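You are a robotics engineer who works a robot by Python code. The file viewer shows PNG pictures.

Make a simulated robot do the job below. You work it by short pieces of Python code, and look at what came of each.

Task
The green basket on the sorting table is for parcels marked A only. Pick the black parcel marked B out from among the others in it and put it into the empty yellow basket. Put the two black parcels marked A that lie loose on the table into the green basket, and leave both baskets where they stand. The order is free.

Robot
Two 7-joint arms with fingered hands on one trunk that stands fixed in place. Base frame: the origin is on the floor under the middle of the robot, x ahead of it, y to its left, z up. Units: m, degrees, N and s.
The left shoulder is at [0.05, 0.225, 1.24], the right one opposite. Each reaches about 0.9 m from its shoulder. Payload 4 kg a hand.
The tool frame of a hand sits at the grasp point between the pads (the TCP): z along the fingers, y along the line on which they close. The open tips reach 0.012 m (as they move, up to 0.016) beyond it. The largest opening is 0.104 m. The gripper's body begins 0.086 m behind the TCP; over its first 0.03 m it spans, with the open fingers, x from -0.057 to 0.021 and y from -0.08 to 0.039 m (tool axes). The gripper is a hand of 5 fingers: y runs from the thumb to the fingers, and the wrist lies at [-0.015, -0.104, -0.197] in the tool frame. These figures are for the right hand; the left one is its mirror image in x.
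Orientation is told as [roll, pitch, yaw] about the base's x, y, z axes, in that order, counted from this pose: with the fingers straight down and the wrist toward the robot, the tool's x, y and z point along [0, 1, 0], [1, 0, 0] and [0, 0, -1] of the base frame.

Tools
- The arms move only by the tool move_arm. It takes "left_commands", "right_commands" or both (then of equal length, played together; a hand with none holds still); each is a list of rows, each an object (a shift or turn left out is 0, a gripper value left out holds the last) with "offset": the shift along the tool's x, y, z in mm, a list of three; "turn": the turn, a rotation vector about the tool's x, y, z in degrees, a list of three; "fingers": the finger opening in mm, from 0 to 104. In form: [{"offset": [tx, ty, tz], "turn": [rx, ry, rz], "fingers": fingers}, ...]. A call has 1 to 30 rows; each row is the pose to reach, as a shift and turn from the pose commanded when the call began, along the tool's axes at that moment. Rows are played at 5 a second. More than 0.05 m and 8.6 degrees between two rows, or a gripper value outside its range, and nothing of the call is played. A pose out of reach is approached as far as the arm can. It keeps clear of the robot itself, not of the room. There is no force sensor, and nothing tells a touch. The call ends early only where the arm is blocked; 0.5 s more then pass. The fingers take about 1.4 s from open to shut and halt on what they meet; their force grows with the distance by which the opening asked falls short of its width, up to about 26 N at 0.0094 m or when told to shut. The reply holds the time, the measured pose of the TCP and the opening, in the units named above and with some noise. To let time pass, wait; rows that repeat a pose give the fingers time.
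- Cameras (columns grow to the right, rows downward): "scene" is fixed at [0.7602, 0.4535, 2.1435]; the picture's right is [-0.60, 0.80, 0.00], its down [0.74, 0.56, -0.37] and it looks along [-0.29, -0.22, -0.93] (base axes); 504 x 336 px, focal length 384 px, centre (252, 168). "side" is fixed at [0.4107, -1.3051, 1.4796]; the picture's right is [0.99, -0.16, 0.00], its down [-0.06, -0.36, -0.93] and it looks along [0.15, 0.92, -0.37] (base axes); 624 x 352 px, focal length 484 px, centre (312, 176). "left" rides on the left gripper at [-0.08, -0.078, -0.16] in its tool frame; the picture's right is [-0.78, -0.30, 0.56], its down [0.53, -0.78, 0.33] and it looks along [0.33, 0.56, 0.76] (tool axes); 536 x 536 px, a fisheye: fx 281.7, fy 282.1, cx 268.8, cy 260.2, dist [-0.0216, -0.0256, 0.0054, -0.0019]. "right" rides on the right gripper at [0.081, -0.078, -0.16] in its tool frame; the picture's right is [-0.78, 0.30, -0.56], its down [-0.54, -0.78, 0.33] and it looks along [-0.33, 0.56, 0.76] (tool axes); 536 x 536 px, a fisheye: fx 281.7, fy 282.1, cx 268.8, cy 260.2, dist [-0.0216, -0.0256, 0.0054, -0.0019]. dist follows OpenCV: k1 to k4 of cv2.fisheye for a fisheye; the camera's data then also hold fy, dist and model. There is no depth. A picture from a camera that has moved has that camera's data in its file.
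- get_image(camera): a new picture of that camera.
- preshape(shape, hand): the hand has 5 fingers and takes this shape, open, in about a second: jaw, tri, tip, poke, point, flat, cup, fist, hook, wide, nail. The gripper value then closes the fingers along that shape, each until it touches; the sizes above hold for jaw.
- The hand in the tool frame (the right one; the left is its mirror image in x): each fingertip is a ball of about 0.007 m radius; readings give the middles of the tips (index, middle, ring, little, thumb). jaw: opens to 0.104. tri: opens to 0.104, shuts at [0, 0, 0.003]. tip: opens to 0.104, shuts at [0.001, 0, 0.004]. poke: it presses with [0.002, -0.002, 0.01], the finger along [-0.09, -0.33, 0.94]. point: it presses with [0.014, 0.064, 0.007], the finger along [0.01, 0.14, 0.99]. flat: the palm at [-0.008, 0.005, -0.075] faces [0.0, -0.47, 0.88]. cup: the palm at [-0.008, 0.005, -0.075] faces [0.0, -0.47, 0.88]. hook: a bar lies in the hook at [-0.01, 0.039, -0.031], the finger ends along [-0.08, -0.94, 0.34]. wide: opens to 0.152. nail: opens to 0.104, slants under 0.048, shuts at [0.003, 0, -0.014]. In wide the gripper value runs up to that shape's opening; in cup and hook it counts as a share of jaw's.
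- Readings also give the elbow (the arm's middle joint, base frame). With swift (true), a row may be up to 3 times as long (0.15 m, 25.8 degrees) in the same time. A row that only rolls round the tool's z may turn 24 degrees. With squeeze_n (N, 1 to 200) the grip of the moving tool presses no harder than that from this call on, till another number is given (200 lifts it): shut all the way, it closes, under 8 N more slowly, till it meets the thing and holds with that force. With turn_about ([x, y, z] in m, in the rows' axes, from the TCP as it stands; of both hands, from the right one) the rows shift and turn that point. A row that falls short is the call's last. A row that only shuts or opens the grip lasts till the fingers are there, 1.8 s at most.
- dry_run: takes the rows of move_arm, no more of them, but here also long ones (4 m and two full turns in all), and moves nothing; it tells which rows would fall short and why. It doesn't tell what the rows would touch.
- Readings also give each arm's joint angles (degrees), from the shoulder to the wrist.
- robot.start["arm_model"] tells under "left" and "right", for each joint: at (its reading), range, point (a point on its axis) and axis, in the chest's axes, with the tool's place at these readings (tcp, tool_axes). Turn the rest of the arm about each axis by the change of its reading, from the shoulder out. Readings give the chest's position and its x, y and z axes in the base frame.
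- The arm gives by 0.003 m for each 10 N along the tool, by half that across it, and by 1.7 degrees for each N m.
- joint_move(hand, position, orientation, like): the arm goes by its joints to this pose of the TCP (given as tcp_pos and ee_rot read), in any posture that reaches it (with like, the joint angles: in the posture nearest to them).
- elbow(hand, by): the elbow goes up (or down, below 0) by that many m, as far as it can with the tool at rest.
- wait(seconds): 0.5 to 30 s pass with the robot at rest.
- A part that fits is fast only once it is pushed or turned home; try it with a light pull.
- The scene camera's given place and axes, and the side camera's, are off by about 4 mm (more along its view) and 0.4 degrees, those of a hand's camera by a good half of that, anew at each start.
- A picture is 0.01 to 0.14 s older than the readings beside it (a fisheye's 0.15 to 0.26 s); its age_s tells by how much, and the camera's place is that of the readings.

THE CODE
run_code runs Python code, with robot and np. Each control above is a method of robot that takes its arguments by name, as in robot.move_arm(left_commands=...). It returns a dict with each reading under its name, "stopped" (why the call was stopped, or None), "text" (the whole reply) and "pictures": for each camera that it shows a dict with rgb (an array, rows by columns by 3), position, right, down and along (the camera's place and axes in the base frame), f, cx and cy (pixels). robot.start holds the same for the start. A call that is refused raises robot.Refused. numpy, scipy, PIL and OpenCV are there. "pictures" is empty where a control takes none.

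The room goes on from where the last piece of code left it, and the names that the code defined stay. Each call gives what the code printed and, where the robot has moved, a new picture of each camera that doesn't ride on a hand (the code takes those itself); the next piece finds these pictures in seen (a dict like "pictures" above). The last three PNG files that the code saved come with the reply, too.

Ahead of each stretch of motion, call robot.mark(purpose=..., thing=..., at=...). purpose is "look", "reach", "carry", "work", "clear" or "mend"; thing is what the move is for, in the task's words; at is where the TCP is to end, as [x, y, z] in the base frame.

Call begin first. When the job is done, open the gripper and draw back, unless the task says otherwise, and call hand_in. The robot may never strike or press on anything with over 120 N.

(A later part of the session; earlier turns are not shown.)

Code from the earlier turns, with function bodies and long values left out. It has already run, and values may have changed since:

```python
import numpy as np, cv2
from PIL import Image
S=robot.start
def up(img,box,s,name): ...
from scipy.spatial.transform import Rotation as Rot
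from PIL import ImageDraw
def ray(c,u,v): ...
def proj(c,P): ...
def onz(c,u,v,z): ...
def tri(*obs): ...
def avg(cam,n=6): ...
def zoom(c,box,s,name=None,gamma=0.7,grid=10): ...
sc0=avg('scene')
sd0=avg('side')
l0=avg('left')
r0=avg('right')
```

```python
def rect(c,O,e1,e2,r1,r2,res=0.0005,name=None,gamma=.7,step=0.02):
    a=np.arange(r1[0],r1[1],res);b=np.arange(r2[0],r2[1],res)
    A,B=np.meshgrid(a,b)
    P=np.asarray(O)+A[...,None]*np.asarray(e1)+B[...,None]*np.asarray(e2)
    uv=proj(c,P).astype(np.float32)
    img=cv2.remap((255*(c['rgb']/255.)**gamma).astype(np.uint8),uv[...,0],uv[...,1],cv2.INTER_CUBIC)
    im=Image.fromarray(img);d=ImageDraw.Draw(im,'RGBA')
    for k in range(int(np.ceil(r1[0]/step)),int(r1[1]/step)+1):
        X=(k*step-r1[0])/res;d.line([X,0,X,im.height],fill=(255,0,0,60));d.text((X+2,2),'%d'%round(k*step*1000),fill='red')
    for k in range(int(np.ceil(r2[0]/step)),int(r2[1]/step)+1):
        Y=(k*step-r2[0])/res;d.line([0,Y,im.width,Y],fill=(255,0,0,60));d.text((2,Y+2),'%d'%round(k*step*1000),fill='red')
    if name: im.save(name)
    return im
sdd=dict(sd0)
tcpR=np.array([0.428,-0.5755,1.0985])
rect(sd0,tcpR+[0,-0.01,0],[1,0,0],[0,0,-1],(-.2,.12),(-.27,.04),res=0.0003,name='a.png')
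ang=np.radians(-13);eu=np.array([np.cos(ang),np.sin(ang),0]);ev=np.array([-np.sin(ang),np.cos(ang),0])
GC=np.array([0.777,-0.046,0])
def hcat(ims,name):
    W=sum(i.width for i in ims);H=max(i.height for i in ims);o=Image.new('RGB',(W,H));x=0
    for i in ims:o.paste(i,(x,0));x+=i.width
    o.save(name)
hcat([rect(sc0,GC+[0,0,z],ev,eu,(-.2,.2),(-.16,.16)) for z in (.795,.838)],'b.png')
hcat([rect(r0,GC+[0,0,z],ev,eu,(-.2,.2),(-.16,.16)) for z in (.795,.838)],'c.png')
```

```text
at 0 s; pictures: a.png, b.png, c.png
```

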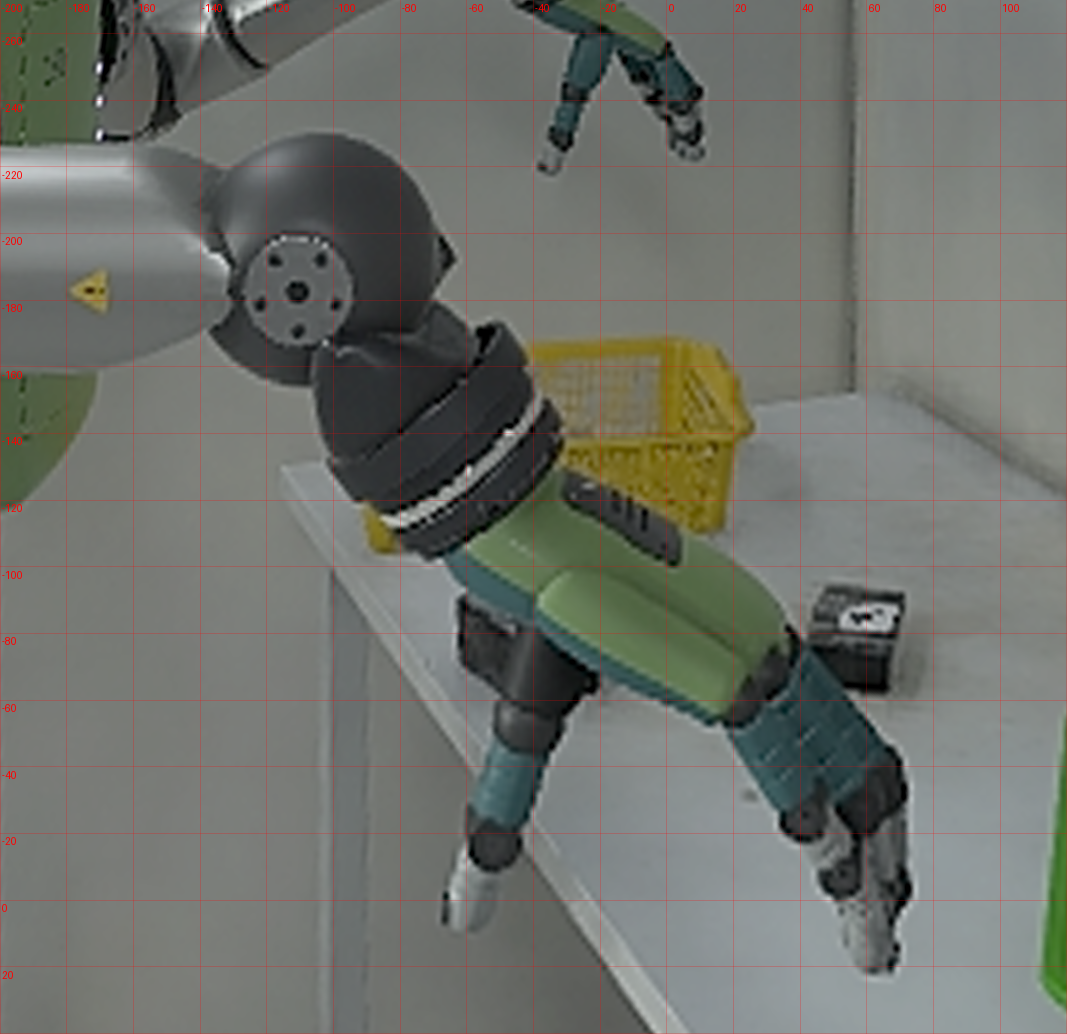

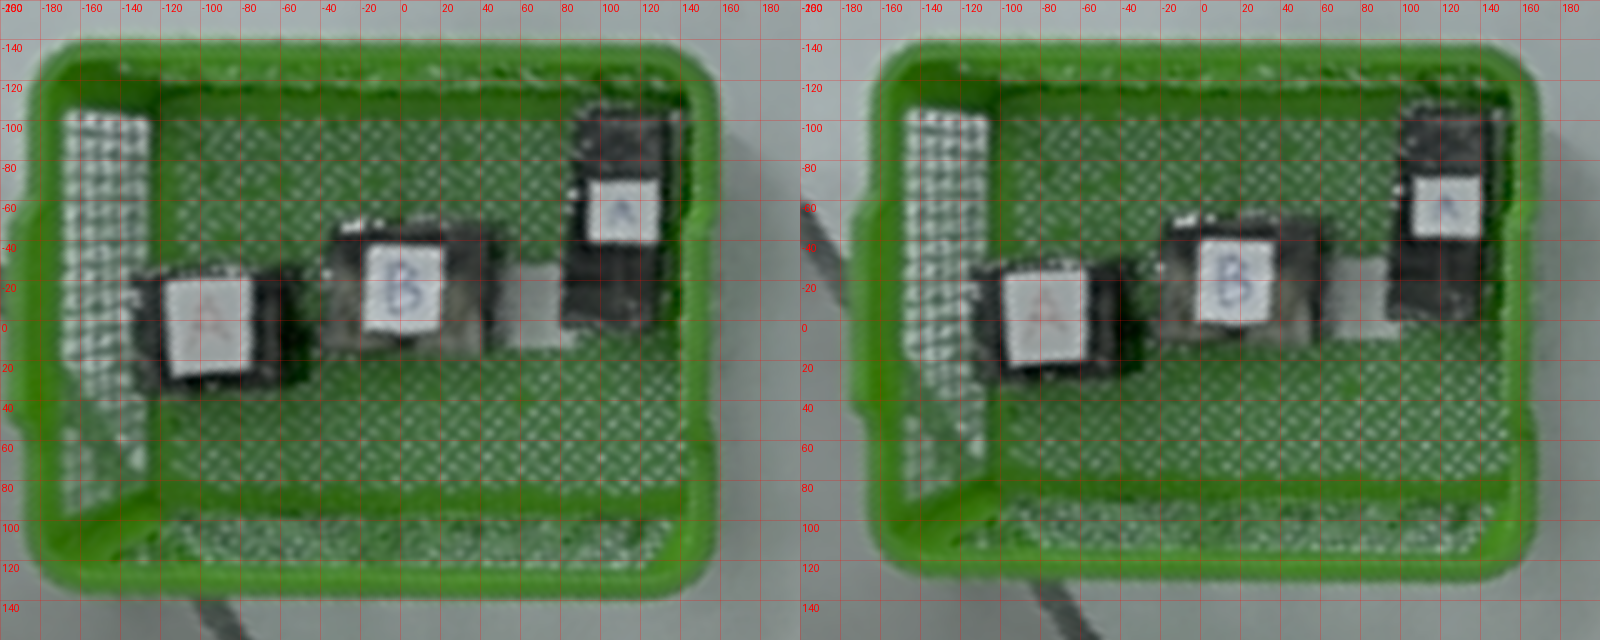

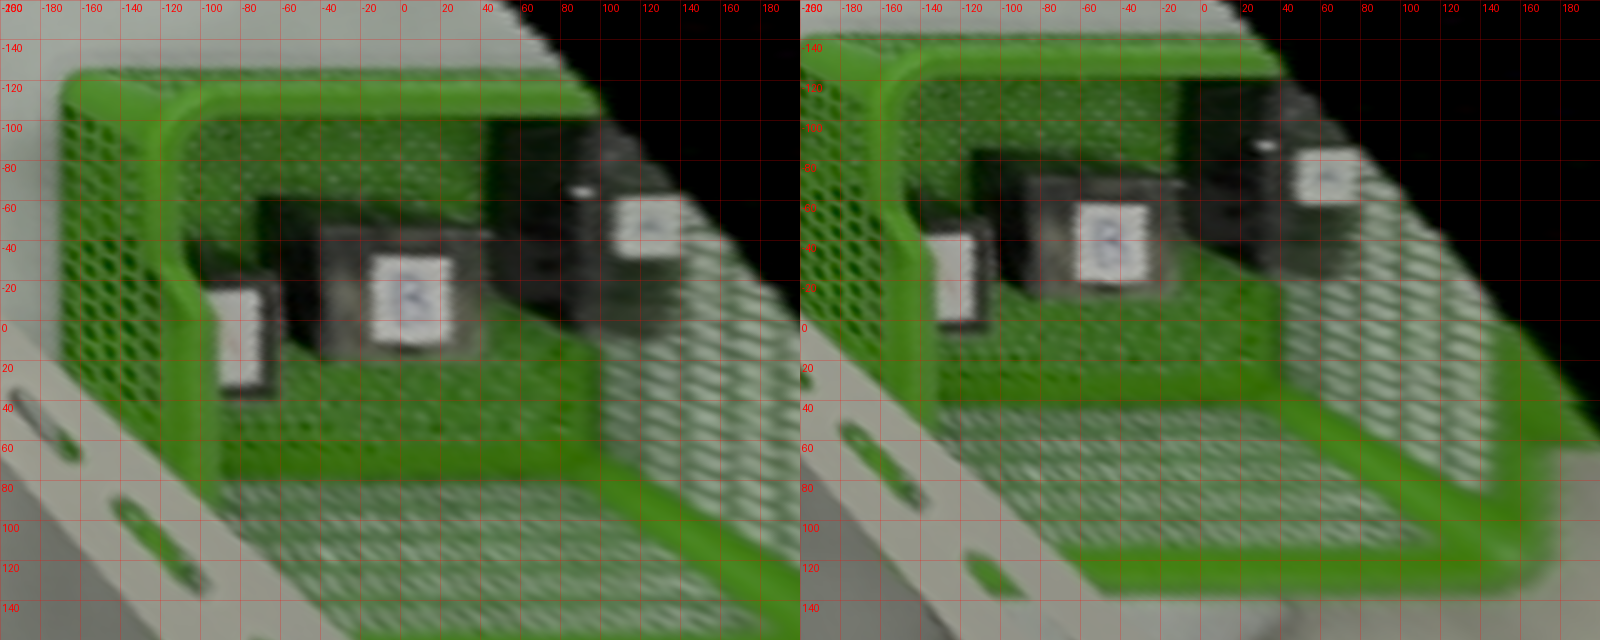

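```python
R0=np.array([[0,1,0],[1,0,0],[0,0,-1.]]).T
def RR(r,p,y): return Rot.from_euler('xyz',[r,p,y],degrees=True).as_matrix()@R0
cmd={'p':np.array([0.418,0.5083,1.0854]),'R':RR(0,0,26.5)}
def row(p,R,f=None,base=None):
    b=base or cmd
    r={'offset':(b['R'].T@(np.asarray(p)-b['p'])*1000).tolist(),'turn':Rot.from_matrix(b['R'].T@R).as_rotvec(degrees=True).tolist()}
    if f is not None:r['fingers']=float(f)
    return r
SH=np.array([0.05,0.225,1.24])
def wd(p,R): return np.linalg.norm(np.asarray(p)+R@np.array([0.015,-0.104,-0.197])-SH)
def bp(u,v,z): return GC+u*eu+v*ev+np.array([0,0,z])
pB=bp(-.015,-.003,.775);print(pB)
for pit in (-8,-12,-15,-18,-22):
    R=RR(0,pit,-14)
    d=robot.dry_run(left_commands=[row(pB+[-.03,0,.15],R),row(pB,R)])
    print(pit,round(wd(pB,R),4),d['text'])
```

```text
[ 0.7617096  -0.04554884  0.775     ]
-8 0.6913 left hand would fall short: row 2 (row 2: the arm is stretched; short by 0.018 m and 0.0 degrees; no clear posture reaches the last pose from here)
left fingertips at the last pose, as now bent (base frame): [[0.816, -0.065, 0.78], [0.821, -0.049, 0.779], [0.826, -0.033, 0.783], [0.824, -0.017, 0.802], [0.705, -0.031, 0.765]]
-12 0.6843 left hand would fall short: row 2 (row 2: joint 4 at its end (1 is at the shoulder); short by 0.004 m and 0.0 degrees; no clear posture reaches the last pose from here)
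left fingertips at the last pose, as now bent (base frame): [[0.816, -0.065, 0.784], [0.821, -0.049, 0.783], [0.825, -0.032, 0.787], [0.822, -0.016, 0.805], [0.706, -0.032, 0.761]]
-15 0.6798 every row is in reach
left fingertips at the last pose, as now bent (base frame): [[0.815, -0.065, 0.787], [0.821, -0.049, 0.786], [0.825, -0.032, 0.79], [0.821, -0.016, 0.808], [0.707, -0.032, 0.758]]
-18 0.6761 every row is in reach
left fingertips at the last pose, as now bent (base frame): [[0.815, -0.065, 0.79], [0.82, -0.049, 0.789], [0.824, -0.032, 0.793], [0.819, -0.015, 0.811], [0.708, -0.032, 0.755]]
-22 0.6724 every row is in reach
left fingertips at the last pose, as now bent (base frame): [[0.813, -0.065, 0.794], [0.819, -0.048, 0.793], [0.822, -0.032, 0.797], [0.816, -0.015, 0.814], [0.709, -0.032, 0.751]]
at 0 s; pictures: scene, side
```

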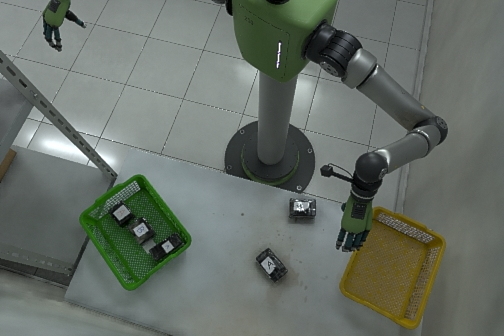

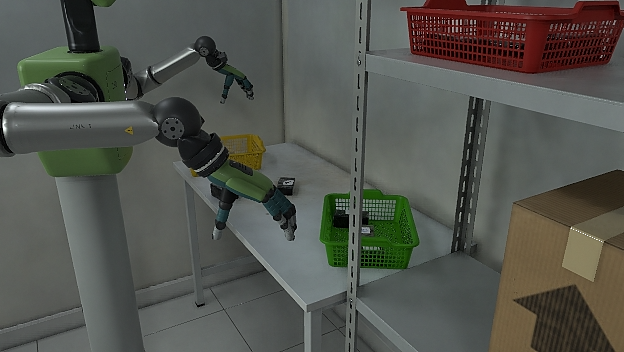

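```python
from scipy.spatial.transform import Slerp
from math import comb
def bez(pts,t):
    n=len(pts)-1;t=np.asarray(t)[:,None]
    return sum(comb(n,i)*t**i*(1-t)**(n-i)*np.asarray(p,float) for i,p in enumerate(pts))
def plan(pts,R1,step=0.042,rstep=7.5,rwin=(0,1),f=None,fwin=(0,1),ease=(2,3),minn=2):
    pts=[cmd['p']]+[np.asarray(p,float) for p in pts]
    t=np.linspace(0,1,600);P=bez(pts,t);s=np.r_[0,np.cumsum(np.linalg.norm(np.diff(P,axis=0),axis=1))];Ltot=s[-1];s/=Ltot
    sl=Slerp([0,1],Rot.from_matrix([cmd['R'],R1]))
    def sm(x,w):
        x=np.clip((x-w[0])/(w[1]-w[0]),0,1);return 0.5*x+0.5*x*x*(3-2*x)
    for n in range(minn,61):
        w=np.ones(n)
        for i in range(min(ease[0],n)):w[i]=min(w[i],(i+1)/(ease[0]+1))
        for i in range(min(ease[1],n)):w[-1-i]=min(w[-1-i],(i+1)/(ease[1]+1))
        x=np.r_[0,np.cumsum(w)]/w.sum();x[-1]=1
        Q=np.stack([np.interp(x,s,P[:,k]) for k in range(3)],1);Rs=sl(sm(x,rwin))
        if np.linalg.norm(np.diff(Q,axis=0),axis=1).max()<=step and np.degrees((Rs[:-1].inv()*Rs[1:]).magnitude()).max()<=rstep:break
    out=[]
    for i in range(1,n+1):
        ff=None if f is None else f[0]+(f[1]-f[0])*float(sm(x[i],fwin))
        out.append((Q[i],Rs[i].as_matrix(),ff))
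    return out
def rows(pl): return [row(p,R,f) for p,R,f in pl]
def show(r):
    print(r['stopped'],r['time_s'],r['left_tcp_pos'],r['left_ee_rot'],r['left_gripper_width'],r['left_joint angles'],r['left_elbow'])
def go(pl,**kw):
    r=robot.move_arm(left_commands=rows(pl),**kw)
    cmd['p'],cmd['R']=np.array(pl[-1][0]),pl[-1][1]
    show(r)
    if r['stopped']:print(r['text'])
    return r
def dry(pl):
    print(len(pl),robot.dry_run(left_commands=rows(pl))['text'])
RB=RR(0,-16,-14)
pre=pB+[-0.004,0.001,0.10]
pl=plan([[0.55,0.25,1.07],[0.745,-0.04,1.02],pre],RB,f=(104,92),fwin=(.5,.7))
for p,R,f in pl:print(p.round(3),round(f))
dry(pl)
```

```text
[0.424 0.496 1.085] 104
[0.437 0.472 1.083] 104
[0.456 0.436 1.08 ] 104
[0.476 0.4   1.077] 104
[0.496 0.364 1.073] 104
[0.516 0.329 1.069] 104
[0.537 0.294 1.063] 104
[0.557 0.259 1.058] 104
[0.578 0.224 1.051] 104
[0.599 0.19  1.043] 103
[0.621 0.156 1.034] 100
[0.642 0.122 1.024] 96
[0.663 0.089 1.012] 93
[0.684 0.057 0.998] 92
[0.705 0.026 0.98 ] 92
[ 0.725 -0.002  0.959] 92
[ 0.742 -0.027  0.931] 92
[ 0.752 -0.039  0.905] 92
[ 0.757 -0.044  0.885] 92
[ 0.758 -0.045  0.875] 92
20 left hand would fall short: row 12, 13, 14, 15, 16, 17, 18, 19, 20 (row 12: joint 1, 2 at its end (1 is at the shoulder); short by 0.02 m and 1.0 degrees; another posture of the arm reaches the last pose)
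left fingertips at the last pose, as now bent (base frame): [[0.811, -0.064, 0.888], [0.816, -0.048, 0.887], [0.82, -0.031, 0.891], [0.816, -0.015, 0.909], [0.703, -0.031, 0.857]]
at 0 s; pictures: scene, side
```

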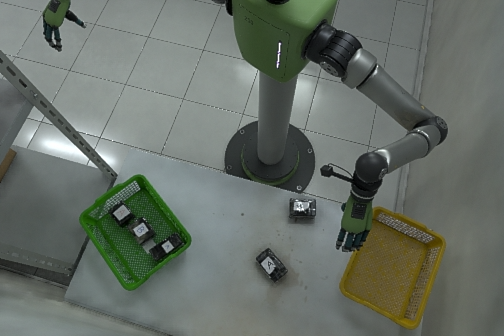

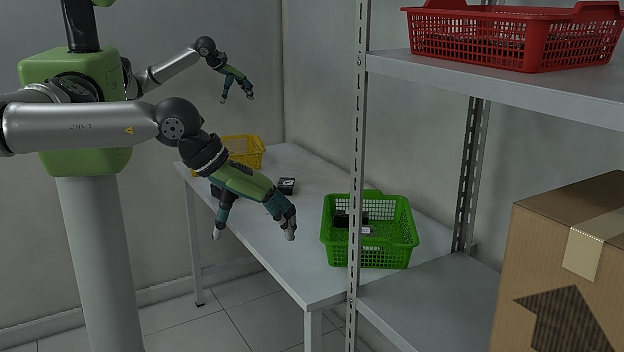

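```python
for pts in ([[0.55,0.28,1.0],[0.74,-0.03,0.97],pre],[[0.55,0.3,1.02],[0.74,-0.03,0.99],pre],[[0.62,0.35,1.0],[0.74,-0.02,0.97],pre]):
    pl=plan(pts,RB,f=(104,92),fwin=(.5,.7))
    print(np.array([p for p,R,f in pl]).round(3)[-9:].tolist())
    dry(pl)
    d=robot.dry_run(left_commands=rows(pl)+[row(pB,RB)]);print(d['text'][:300]);print(d.keys())
```

```text
[[0.635, 0.145, 0.982], [0.655, 0.112, 0.972], [0.675, 0.079, 0.962], [0.696, 0.047, 0.95], [0.716, 0.016, 0.936], [0.735, -0.013, 0.918], [0.748, -0.033, 0.9], [0.755, -0.042, 0.884], [0.758, -0.045, 0.875]]
20 left hand would fall short: row 12, 13, 14, 15, 16, 17, 18, 19, 20 (row 12: joint 1, 2 at its end (1 is at the shoulder); short by 0.021 m and 1.0 degrees; another posture of the arm reaches the last pose)
left fingertips at the last pose, as now bent (base frame): [[0.811, -0.064, 0.888], [0.816, -0.048, 0.887], [0.82, -0.031, 0.891], [0.816, -0.015, 0.909], [0.703, -0.031, 0.857]]
left hand would fall short: row 12, 13, 14, 15, 16, 17, 18, 19, 20, 21 (row 12: joint 1, 2 at its end (1 is at the shoulder); short by 0.021 m and 1.0 degrees; another posture of the arm reaches the last pose)
left fingertips at the last pose, as now bent (base frame): [[0.815, -0.065, 0.788], [0.82
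dict_keys(['stopped', 'text', 'left hand would fall short', 'left fingertips at the last pose, as now bent (base frame)', 'pictures'])
[[0.641, 0.141, 0.994], [0.661, 0.108, 0.984], [0.681, 0.075, 0.973], [0.701, 0.043, 0.959], [0.72, 0.012, 0.943], [0.738, -0.017, 0.923], [0.75, -0.035, 0.902], [0.756, -0.043, 0.885], [0.758, -0.045, 0.875]]
20 left hand would fall short: row 12, 13, 14, 15, 16, 17, 18, 19, 20 (row 12: joint 1, 2 at its end (1 is at the shoulder); short by 0.021 m and 1.0 degrees; another posture of the arm reaches the last pose)
left fingertips at the last pose, as now bent (base frame): [[0.811, -0.064, 0.888], [0.816, -0.048, 0.887], [0.82, -0.031, 0.891], [0.816, -0.015, 0.909], [0.703, -0.031, 0.857]]
left hand would fall short: row 12, 13, 14, 15, 16, 17, 18, 19, 20, 21 (row 12: joint 1, 2 at its end (1 is at the shoulder); short by 0.021 m and 1.0 degrees; another posture of the arm reaches the last pose)
left fingertips at the last pose, as now bent (base frame): [[0.815, -0.065, 0.788], [0.82
dict_keys(['stopped', 'text', 'left hand would fall short', 'left fingertips at the last pose, as now bent (base frame)', 'pictures'])
[[0.665, 0.166, 0.98], [0.682, 0.131, 0.97], [0.697, 0.095, 0.96], [0.713, 0.06, 0.948], [0.727, 0.026, 0.934], [0.741, -0.007, 0.917], [0.75, -0.03, 0.899], [0.756, -0.041, 0.884], [0.758, -0.045, 0.875]]
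20 left hand would fall short: row 12, 13, 14, 15, 16, 17, 18, 19, 20 (row 12: joint 1, 2 at its end (1 is at the shoulder); short by 0.026 m and 2.0 degrees; another posture of the arm reaches the last pose)
left fingertips at the last pose, as now bent (base frame): [[0.811, -0.064, 0.888], [0.816, -0.048, 0.887], [0.82, -0.031, 0.891], [0.816, -0.015, 0.909], [0.703, -0.031, 0.857]]
left hand would fall short: row 12, 13, 14, 15, 16, 17, 18, 19, 20, 21 (row 12: joint 1, 2 at its end (1 is at the shoulder); short by 0.026 m and 2.0 degrees; another posture of the arm reaches the last pose)
left fingertips at the last pose, as now bent (base frame): [[0.815, -0.065, 0.788], [0.82
dict_keys(['stopped', 'text', 'left hand would fall short', 'left fingertips at the last pose, as now bent (base frame)', 'pictures'])
at 0 s; pictures: scene, side
```

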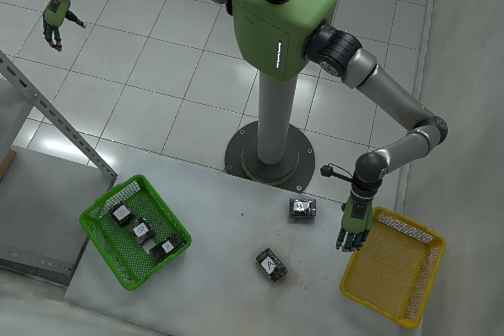

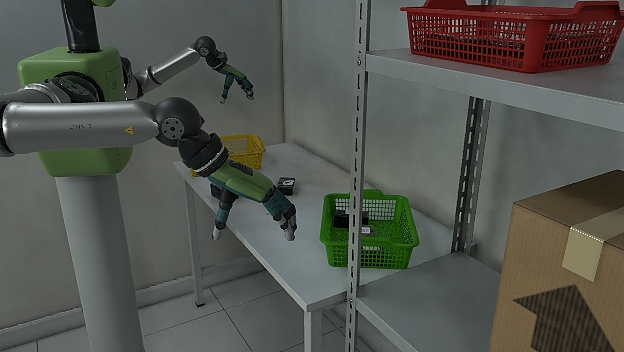

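```python
AM=S['arm_model']['left'];q0=np.array(AM['at']);RNG=np.array(AM['range'])
def fk(q):
    R=np.eye(3);t=np.zeros(3);pts=[]
    for i in range(7):
        a=np.array(AM['axis'][i]);a=a/np.linalg.norm(a);p=np.array(AM['point'][i])
        pts.append(R@p+t+[0,0,1.24])
        Ri=Rot.from_rotvec(a*np.radians(q[i]-q0[i])).as_matrix()
        t=R@(p-Ri@p)+t;R=R@Ri
    return R@np.array(AM['tcp'])+t+[0,0,1.24],R@np.array(AM['tool_axes']).T,np.array(pts)
from scipy.optimize import least_squares
def ik(p,R,qs,w=1e-4,qref=None):
    qref=qs if qref is None else qref
    def f(q):
        a,b,_=fk(q);return np.r_[(a-p)*10,Rot.from_matrix(b@R.T).as_rotvec(),w*(q-qref)]
    s=least_squares(f,np.clip(qs,RNG[:,0]+.1,RNG[:,1]-.1),bounds=(RNG[:,0],RNG[:,1]))
    return s.x,np.abs(s.fun[:6]).max()
q=q0.copy()
pl=plan([[0.55,0.28,1.0],[0.74,-0.03,0.97],pre],RB)
for p,R,f in pl:
    q,e=ik(p,R,q);print(q.round(0),round(e,4),fk(q)[2][3].round(2))
def dr(pl,extra=[]):
    d=robot.dry_run(left_commands=rows(pl)+extra);return len(pl),d['text'].split('\n')[0][:200]
for rw in ((0,1),(0,.5),(.4,1)):
  for pts in ([pB+[-.03,0,.15]],[[0.45,0.3,0.95],[0.74,-0.03,0.97],pre],[[0.45,0.2,1.0],[0.74,-0.03,0.97],pre],[[0.55,0.45,0.92],[0.74,-0.03,0.97],pre]):
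    print(rw,np.round(pts[0],2),dr(plan(pts,RB,rwin=rw)))
```

```text
[-15.  71.  35. 122.  57. -89.  43.] 0.0 [0.04 0.56 1.14]
[-14.  75.  29. 123.  57. -85.  48.] 0.0 [0.05 0.57 1.16]
[-16.  86.  22. 124.  58. -75.  59.] 0.0 [0.06 0.57 1.22]
[-26.  99.  23. 124.  58. -64.  70.] 0.0 [0.1  0.57 1.29]
[-35. 109.  26. 124.  56. -58.  79.] 0.0 [0.13 0.55 1.33]
[-43. 116.  30. 123.  54. -55.  86.] 0.0 [0.17 0.54 1.35]
[-49. 122.  34. 121.  51. -53.  92.] 0.0 [0.21 0.51 1.36]
[-54. 128.  37. 118.  49. -51.  96.] 0.0 [0.24 0.49 1.36]
[-58. 134.  40. 115.  46. -50.  99.] 0.0 [0.27 0.47 1.36]
[-62. 139.  42. 111.  45. -49. 101.] 0.0 [0.3  0.44 1.36]
[-65. 144.  44. 107.  43. -47. 102.] 0.0 [0.32 0.42 1.35]
[-66. 147.  42. 104.  39. -38. 105.] 0.0693 [0.33 0.4  1.35]
[-66. 147.  40. 101.  30. -27. 112.] 0.1819 [0.33 0.4  1.35]
[-66. 147.  40. 100.  21. -21. 119.] 0.3602 [0.33 0.4  1.35]
[-66. 147.  40. 100.  13. -18. 125.] 0.5645 [0.33 0.4  1.35]
[-66. 147.  40.  99.   7. -16. 129.] 0.7862 [0.33 0.4  1.35]
[-66. 147.  41. 100.   2. -15. 132.] 1.0191 [0.33 0.4  1.35]
[-66. 147.  40. 100.  -1. -15. 134.] 1.1929 [0.33 0.4  1.35]
[-66. 147.  40. 100.  -3. -15. 136.] 1.296 [0.33 0.4  1.35]
[-66. 147.  40. 100.  -4. -15. 137.] 1.3521 [0.33 0.4  1.35]
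(0, 1) [ 0.73 -0.05  0.92] (19, 'every row is in reach')
(0, 1) [0.45 0.3  0.95] (20, 'every row is in reach')
(0, 1) [0.45 0.2  1.  ] (20, 'every row is in reach')
(0, 1) [0.55 0.45 0.92] (20, 'every row is in reach')
(0, 0.5) [ 0.73 -0.05  0.92] (19, 'every row is in reach')
(0, 0.5) [0.45 0.3  0.95] (20, 'every row is in reach')
(0, 0.5) [0.45 0.2  1.  ] (20, 'every row is in reach')
(0, 0.5) [0.55 0.45 0.92] (20, 'every row is in reach')
(0.4, 1) [ 0.73 -0.05  0.92] (19, 'every row is in reach')
(0.4, 1) [0.45 0.3  0.95] (20, 'every row is in reach')
(0.4, 1) [0.45 0.2  1.  ] (20, 'every row is in reach')
(0.4, 1) [0.55 0.45 0.92] (20, 'every row is in reach')
at 0 s; pictures: scene, side
```

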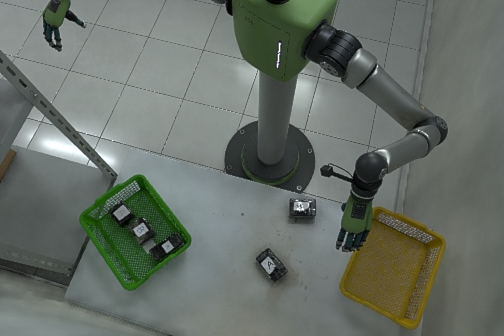

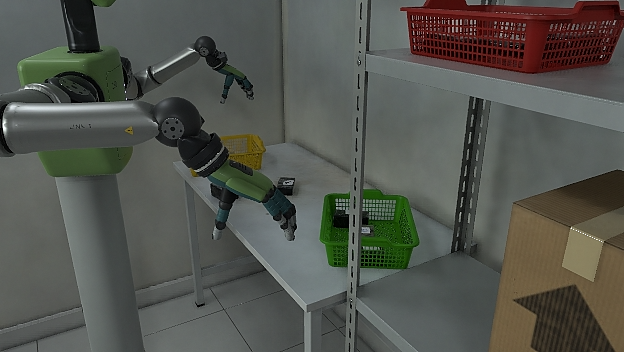

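```python
def sim(pl,q,verbose=False):
    out=[];E=[]
    for p,R,f in pl:
        q,e=ik(p,R,q);out.append(q);E.append(e)
        if verbose:print(p.round(3),q.round(0),round(e,3),fk(q)[2][3].round(2))
    out=np.array(out);return out,max(E)
for rw in ((0,1),(0,.6)):
  for pts in ([[0.5,0.42,0.93],[0.74,-0.03,0.99],pre],[[0.55,0.45,0.92],[0.74,-0.03,0.99],pre],[[0.5,0.33,0.95],[0.74,-0.03,0.99],pre]):
    pl=plan(pts,RB,rwin=rw);o,e=sim(pl,q0)
    print(rw,pts[0],dr(pl,[row(pB,RB)]),round(e,3),o.min(0).round(),o.max(0).round(),o[-1].round())
```

```text
(0, 1) [0.5, 0.42, 0.93] (20, 'every row is in reach') 0.0 [-16.  -2. -50.  49.  11. -88.  35.] [ 54.  77.  35. 122.  56. -44.  52.] [ 54.  -2. -50.  49.  11. -44.  35.]
(0, 1) [0.55, 0.45, 0.92] (20, 'every row is in reach') 0.0 [-15.  -2. -50.  49.  10. -88.  34.] [ 54.  78.  35. 121.  56. -44.  51.] [ 54.  -2. -50.  49.  10. -44.  34.]
(0, 1) [0.5, 0.33, 0.95] (20, 'every row is in reach') 1.352 [-66.  71.  19. 100.  -4. -89.  42.] [-12. 147.  42. 125.  57. -15. 137.] [-66. 147.  40. 100.  -4. -15. 137.]
(0, 0.6) [0.5, 0.42, 0.93] (20, 'every row is in reach') 0.0 [-16.  -4. -45.  49.   8. -88.  26.] [ 53.  74.  36. 122.  56. -44.  48.] [ 53.  -4. -45.  49.   8. -44.  31.]
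(0, 0.6) [0.55, 0.45, 0.92] (20, 'every row is in reach') 0.0 [-15.  -4. -45.  49.   8. -88.  24.] [ 52.  76.  35. 121.  56. -44.  47.] [ 52.  -4. -45.  49.   8. -44.  31.]
(0, 0.6) [0.5, 0.33, 0.95] (20, 'every row is in reach') 0.0 [-15.  -3. -47.  49.   9. -89.  29.] [ 53.  76.  36. 126.  57. -44.  51.] [ 53.  -3. -47.  49.   9. -44.  32.]
at 0 s; pictures: scene, side
```

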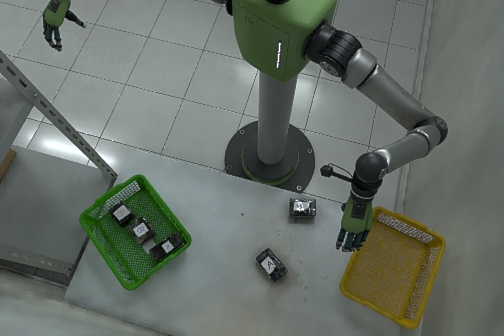

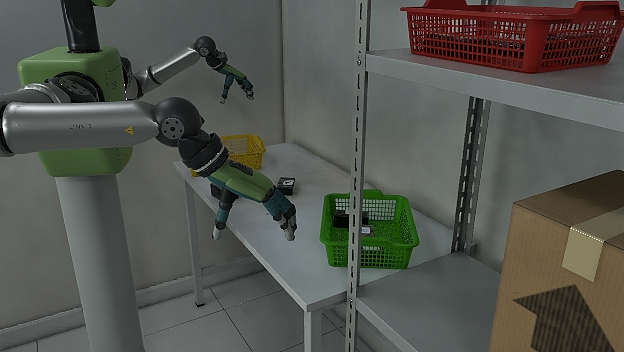

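```python
pl=plan([[0.52,0.42,0.92],[0.74,-0.03,0.99],pre],RB,rwin=(0,.6),f=(104,92),fwin=(.6,.7))
print(np.array([p for p,R,f in pl]).round(3)[-10:].tolist())
n,t=dr(pl,[row(pB,RB)]);print(n,t)
if t.startswith('every'):
    robot.mark(purpose='reach',thing='black parcel marked B',at=pre.round(3).tolist())
    r=go(pl)
    robot.wait(seconds=0.5) if False else None
    import time;time.sleep(.3)
    l1=avg('left',4)
    zoom(l1,(0,0,536,536),2,'a.png',grid=20)
    hcat([rect(l1,GC+[0,0,z],ev,eu,(-.17,.17),(-.16,.16)) for z in (.795,.75)],'b.png')
```

```text
[[0.623, 0.198, 0.96], [0.642, 0.163, 0.956], [0.662, 0.128, 0.951], [0.681, 0.093, 0.945], [0.699, 0.058, 0.938], [0.718, 0.023, 0.93], [0.736, -0.01, 0.916], [0.749, -0.032, 0.9], [0.756, -0.042, 0.885], [0.758, -0.045, 0.875]]
20 every row is in reach
None 4.5 [0.7593, -0.0443, 0.8749] [-0.2, -16.0, -14.1] 0.091 [54.8, -1.8, -51.6, 48.4, 11.6, -43.2, 35.3] [0.3444, 0.1969, 1.0487]
at 4 s; pictures: scene, side, a.png, b.png
```

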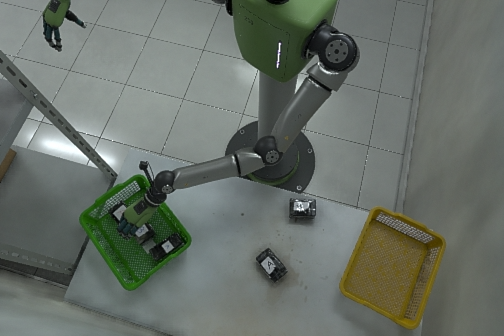

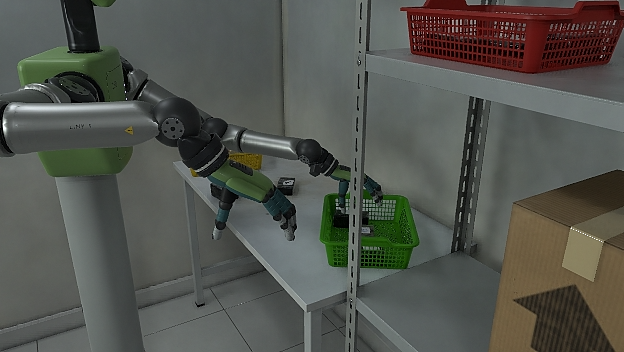

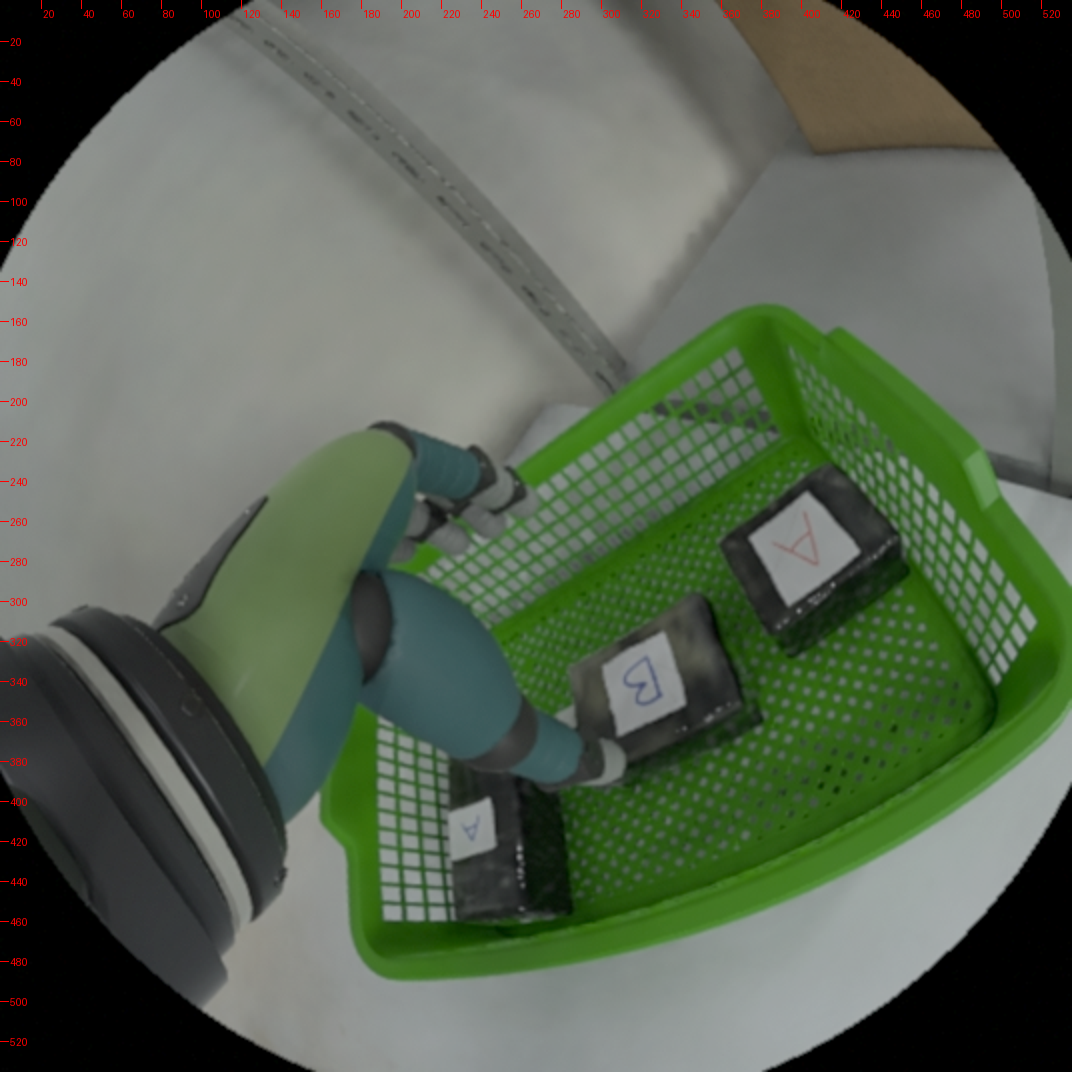

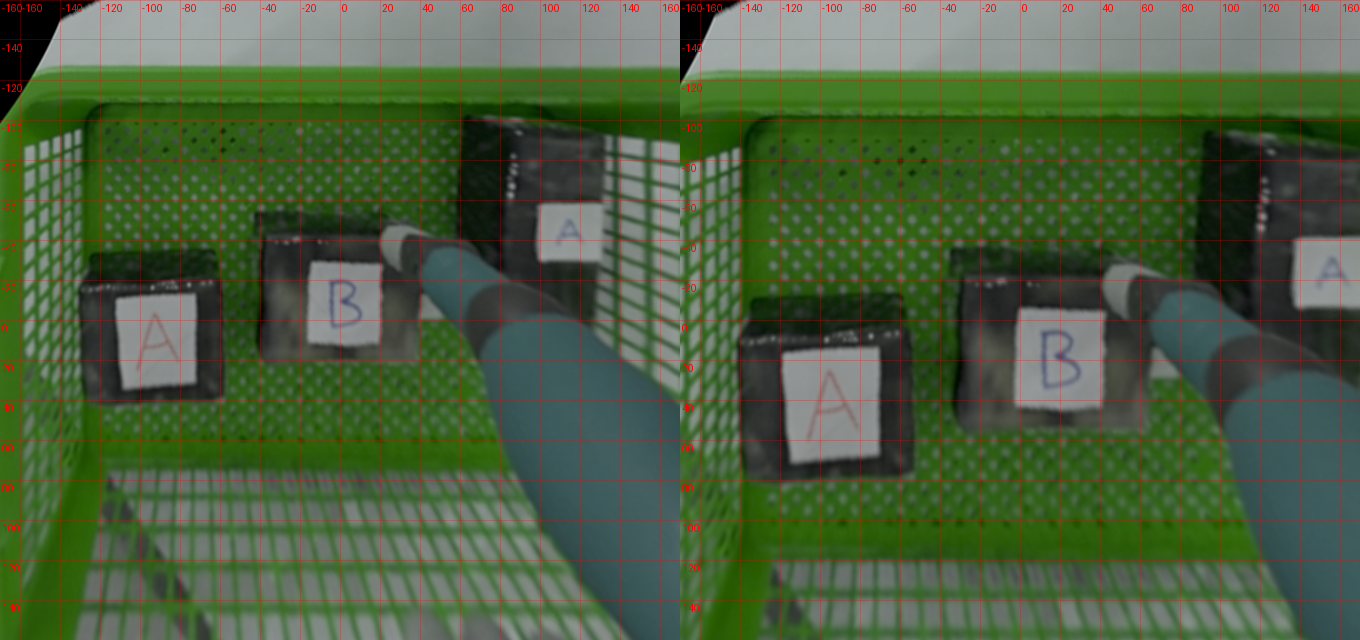

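```python
def uvz(P): P=np.asarray(P)-GC; return np.array([P@eu,P@ev,P[2]]).round(4)
print(uvz(l1['position']))
zoom(l1,(270,220,470,400),6,'a.png')
def fromrect(c,v,u,z): return proj(c,bp(u/1000,v/1000,z))
o_l=(l1,*fromrect(l1,2.2,-8.3,.795));o_r=(r0,*fromrect(r0,5.8,-10,.795));o_s=(sc0,*fromrect(sc0,1.8,-15.5,.795))
for obs in ((o_l,o_r),(o_l,o_s),(o_l,o_r,o_s),(o_l,(sd0,364,229.5))):
    P,e=tri(*obs);print(uvz(P),e)
hcat([rect(c,GC+[0,0,.75],ev,eu,(-.17,.17),(-.16,.16)) for c in (sc0,r0)],'b.png')
```

```text
[-0.1388 -0.0803  1.0065]
[-0.0125 -0.      0.8003] [0.0008, 0.0008]
[-0.0137  0.0017  0.7995] [0.0027, 0.0027]
[-0.0132  0.0015  0.799 ] [0.0024, 0.0007, 0.0031]
[-0.0022  0.0057  0.7873] [0.0011, 0.0011]
at 4 s; pictures: a.png, b.png
```

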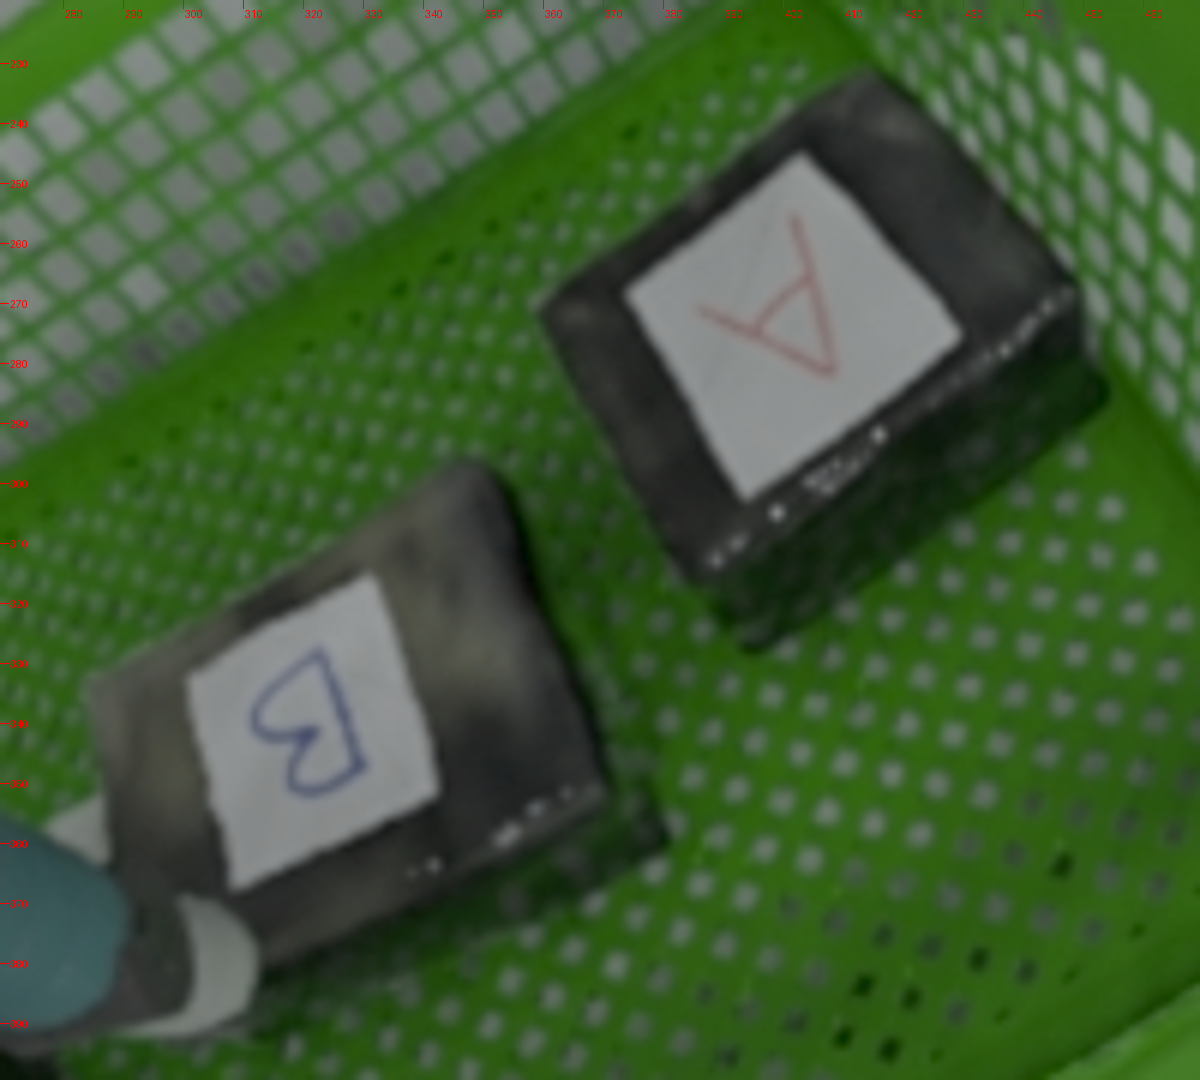

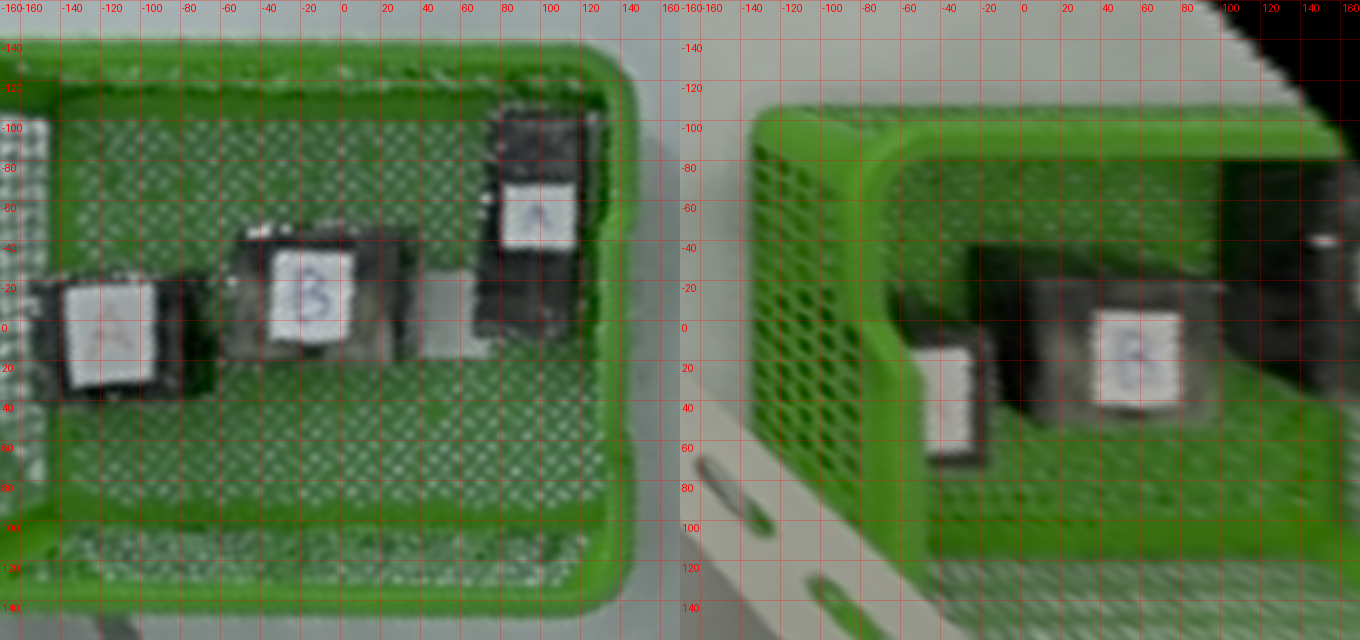

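```python
for n,obs in dict(Bbot=((l1,381,359.5),(r0,62,111.5)),Btop=((l1,370,351),(r0,62,103)),Bfar=((l1,350,296),(r0,83.5,92)),Bfl=((l1,284,334),(r0,71,80)),A1bot=((l1,395,328.5),(r0,73,114)),A3bot=((l1,285.5,455),(r0,33,97)),corner=((l1,402,217),(sc0,97.5,221.5))).items():
    P,e=tri(*obs);print(n,uvz(P),e)
for z in (.755,.76,.765,.77): print(z,uvz(onz(l1,381,359.5,z)))
for z in (.795,.799): print(z,uvz(onz(l1,370,351,z)),uvz(onz(l1,350,296,z)),uvz(onz(l1,284,334,z)))
pB=bp(-.016,-.004,.786)
for pit in (-9,-10,-11,-12,-13):
    R=RR(0,pit,-13);print(pit,round(wd(pB,R),4),dr(plan([pB],R,step=.025)))
print(r['left_fingertips'])
```

```text
Bbot [-0.0412 -0.0367  0.762 ] [0.0013, 0.0013]
Btop [-0.0426 -0.0363  0.7922] [0.0023, 0.0023]
Bfar [ 0.0171 -0.0404  0.7975] [0.0002, 0.0002]
Bfl [0.0156 0.0354 0.798 ] [0.0017, 0.0017]
A1bot [-0.0178 -0.0603  0.756 ] [0.0017, 0.0017]
A3bot [-0.095   0.0729  0.7767] [0.0031, 0.0031]
corner [ 0.089  -0.1318  0.7706] [0.0001, 0.0001]
0.755 [-0.037  -0.0356  0.755 ]
0.76 [-0.039  -0.0365  0.76  ]
0.765 [-0.041  -0.0374  0.765 ]
0.77 [-0.043  -0.0383  0.77  ]
0.795 [-0.0414 -0.037   0.795 ] [ 0.0187 -0.0399  0.795 ] [0.02   0.0377 0.795 ]
0.799 [-0.0432 -0.0378  0.799 ] [ 0.0157 -0.0407  0.799 ] [0.017  0.0355 0.799 ]
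-9 0.6842 (7, 'every row is in reach')
-10 0.6824 (7, 'every row is in reach')
-11 0.6806 (7, 'every row is in reach')
-12 0.6789 (7, 'every row is in reach')
-13 0.6773 (7, 'every row is in reach')
[[-0.0061, 0.0531, 0.0036], [0.011, 0.053, 0.0044], [0.0264, 0.0545, -0.0002], [0.043, 0.053, -0.0167], [0.0, -0.0534, 0.0031]]
at 4 s; pictures: scene, side
```

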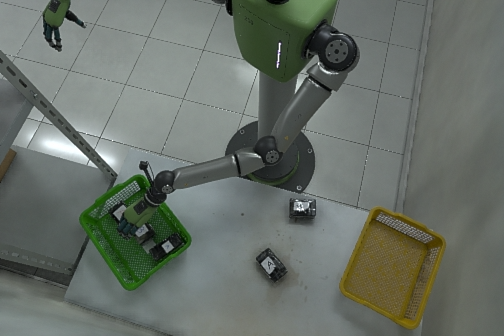

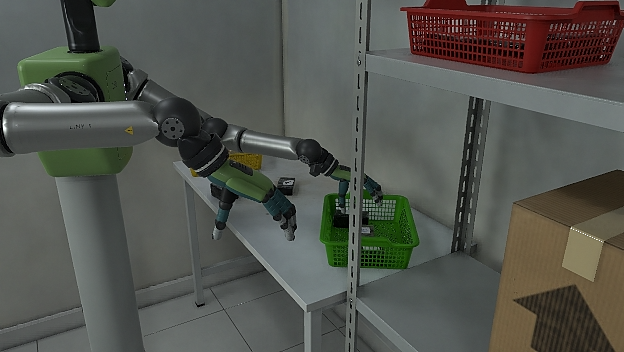

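```python
pB=bp(-.015,-.005,.785);RB=RR(0,-12,-13)
pl=plan([pB+[0,0,.04],pB],RB,step=.028,rwin=(0,.6),ease=(1,2))
n,t=dr(pl);print(n,t)
assert t.startswith('every')
robot.mark(purpose='reach',thing='black parcel marked B',at=pB.round(3).tolist())
r=go(pl)
l2=robot.get_image(camera='left')['pictures']['left']
if not r['stopped'] and np.linalg.norm(np.array(r['left_tcp_pos'])-pB)<.005:
    r=go([(cmd['p'],cmd['R'],0)],squeeze_n=15)
    print(r['left_fingertips'])
time.sleep(.3)
l3=avg('left',2)
hcat([zoom(c,(130,150,536,536),2,grid=20) for c in (l2,l3)],'a.png')
```

```text
5 every row is in reach
None 6.1 [0.7622, -0.0477, 0.786] [-0.1, -12.1, -12.9] 0.091 [61.2, -13.3, -68.0, 13.4, 27.1, -23.6, 36.3] [0.3491, 0.1235, 1.0868]
None 7.4 [0.7621, -0.0476, 0.7859] [-0.1, -12.1, -12.9] 0.069 [61.2, -13.3, -68.0, 13.5, 27.1, -23.6, 36.3] [0.3483, 0.1287, 1.0831]
[[-0.0061, 0.0438, 0.0041], [0.0114, 0.0439, 0.0038], [0.0272, 0.0421, -0.0002], [0.0426, 0.039, -0.0117], [-0.0012, -0.0388, 0.0035]]
at 7 s; pictures: scene, side, a.png
```

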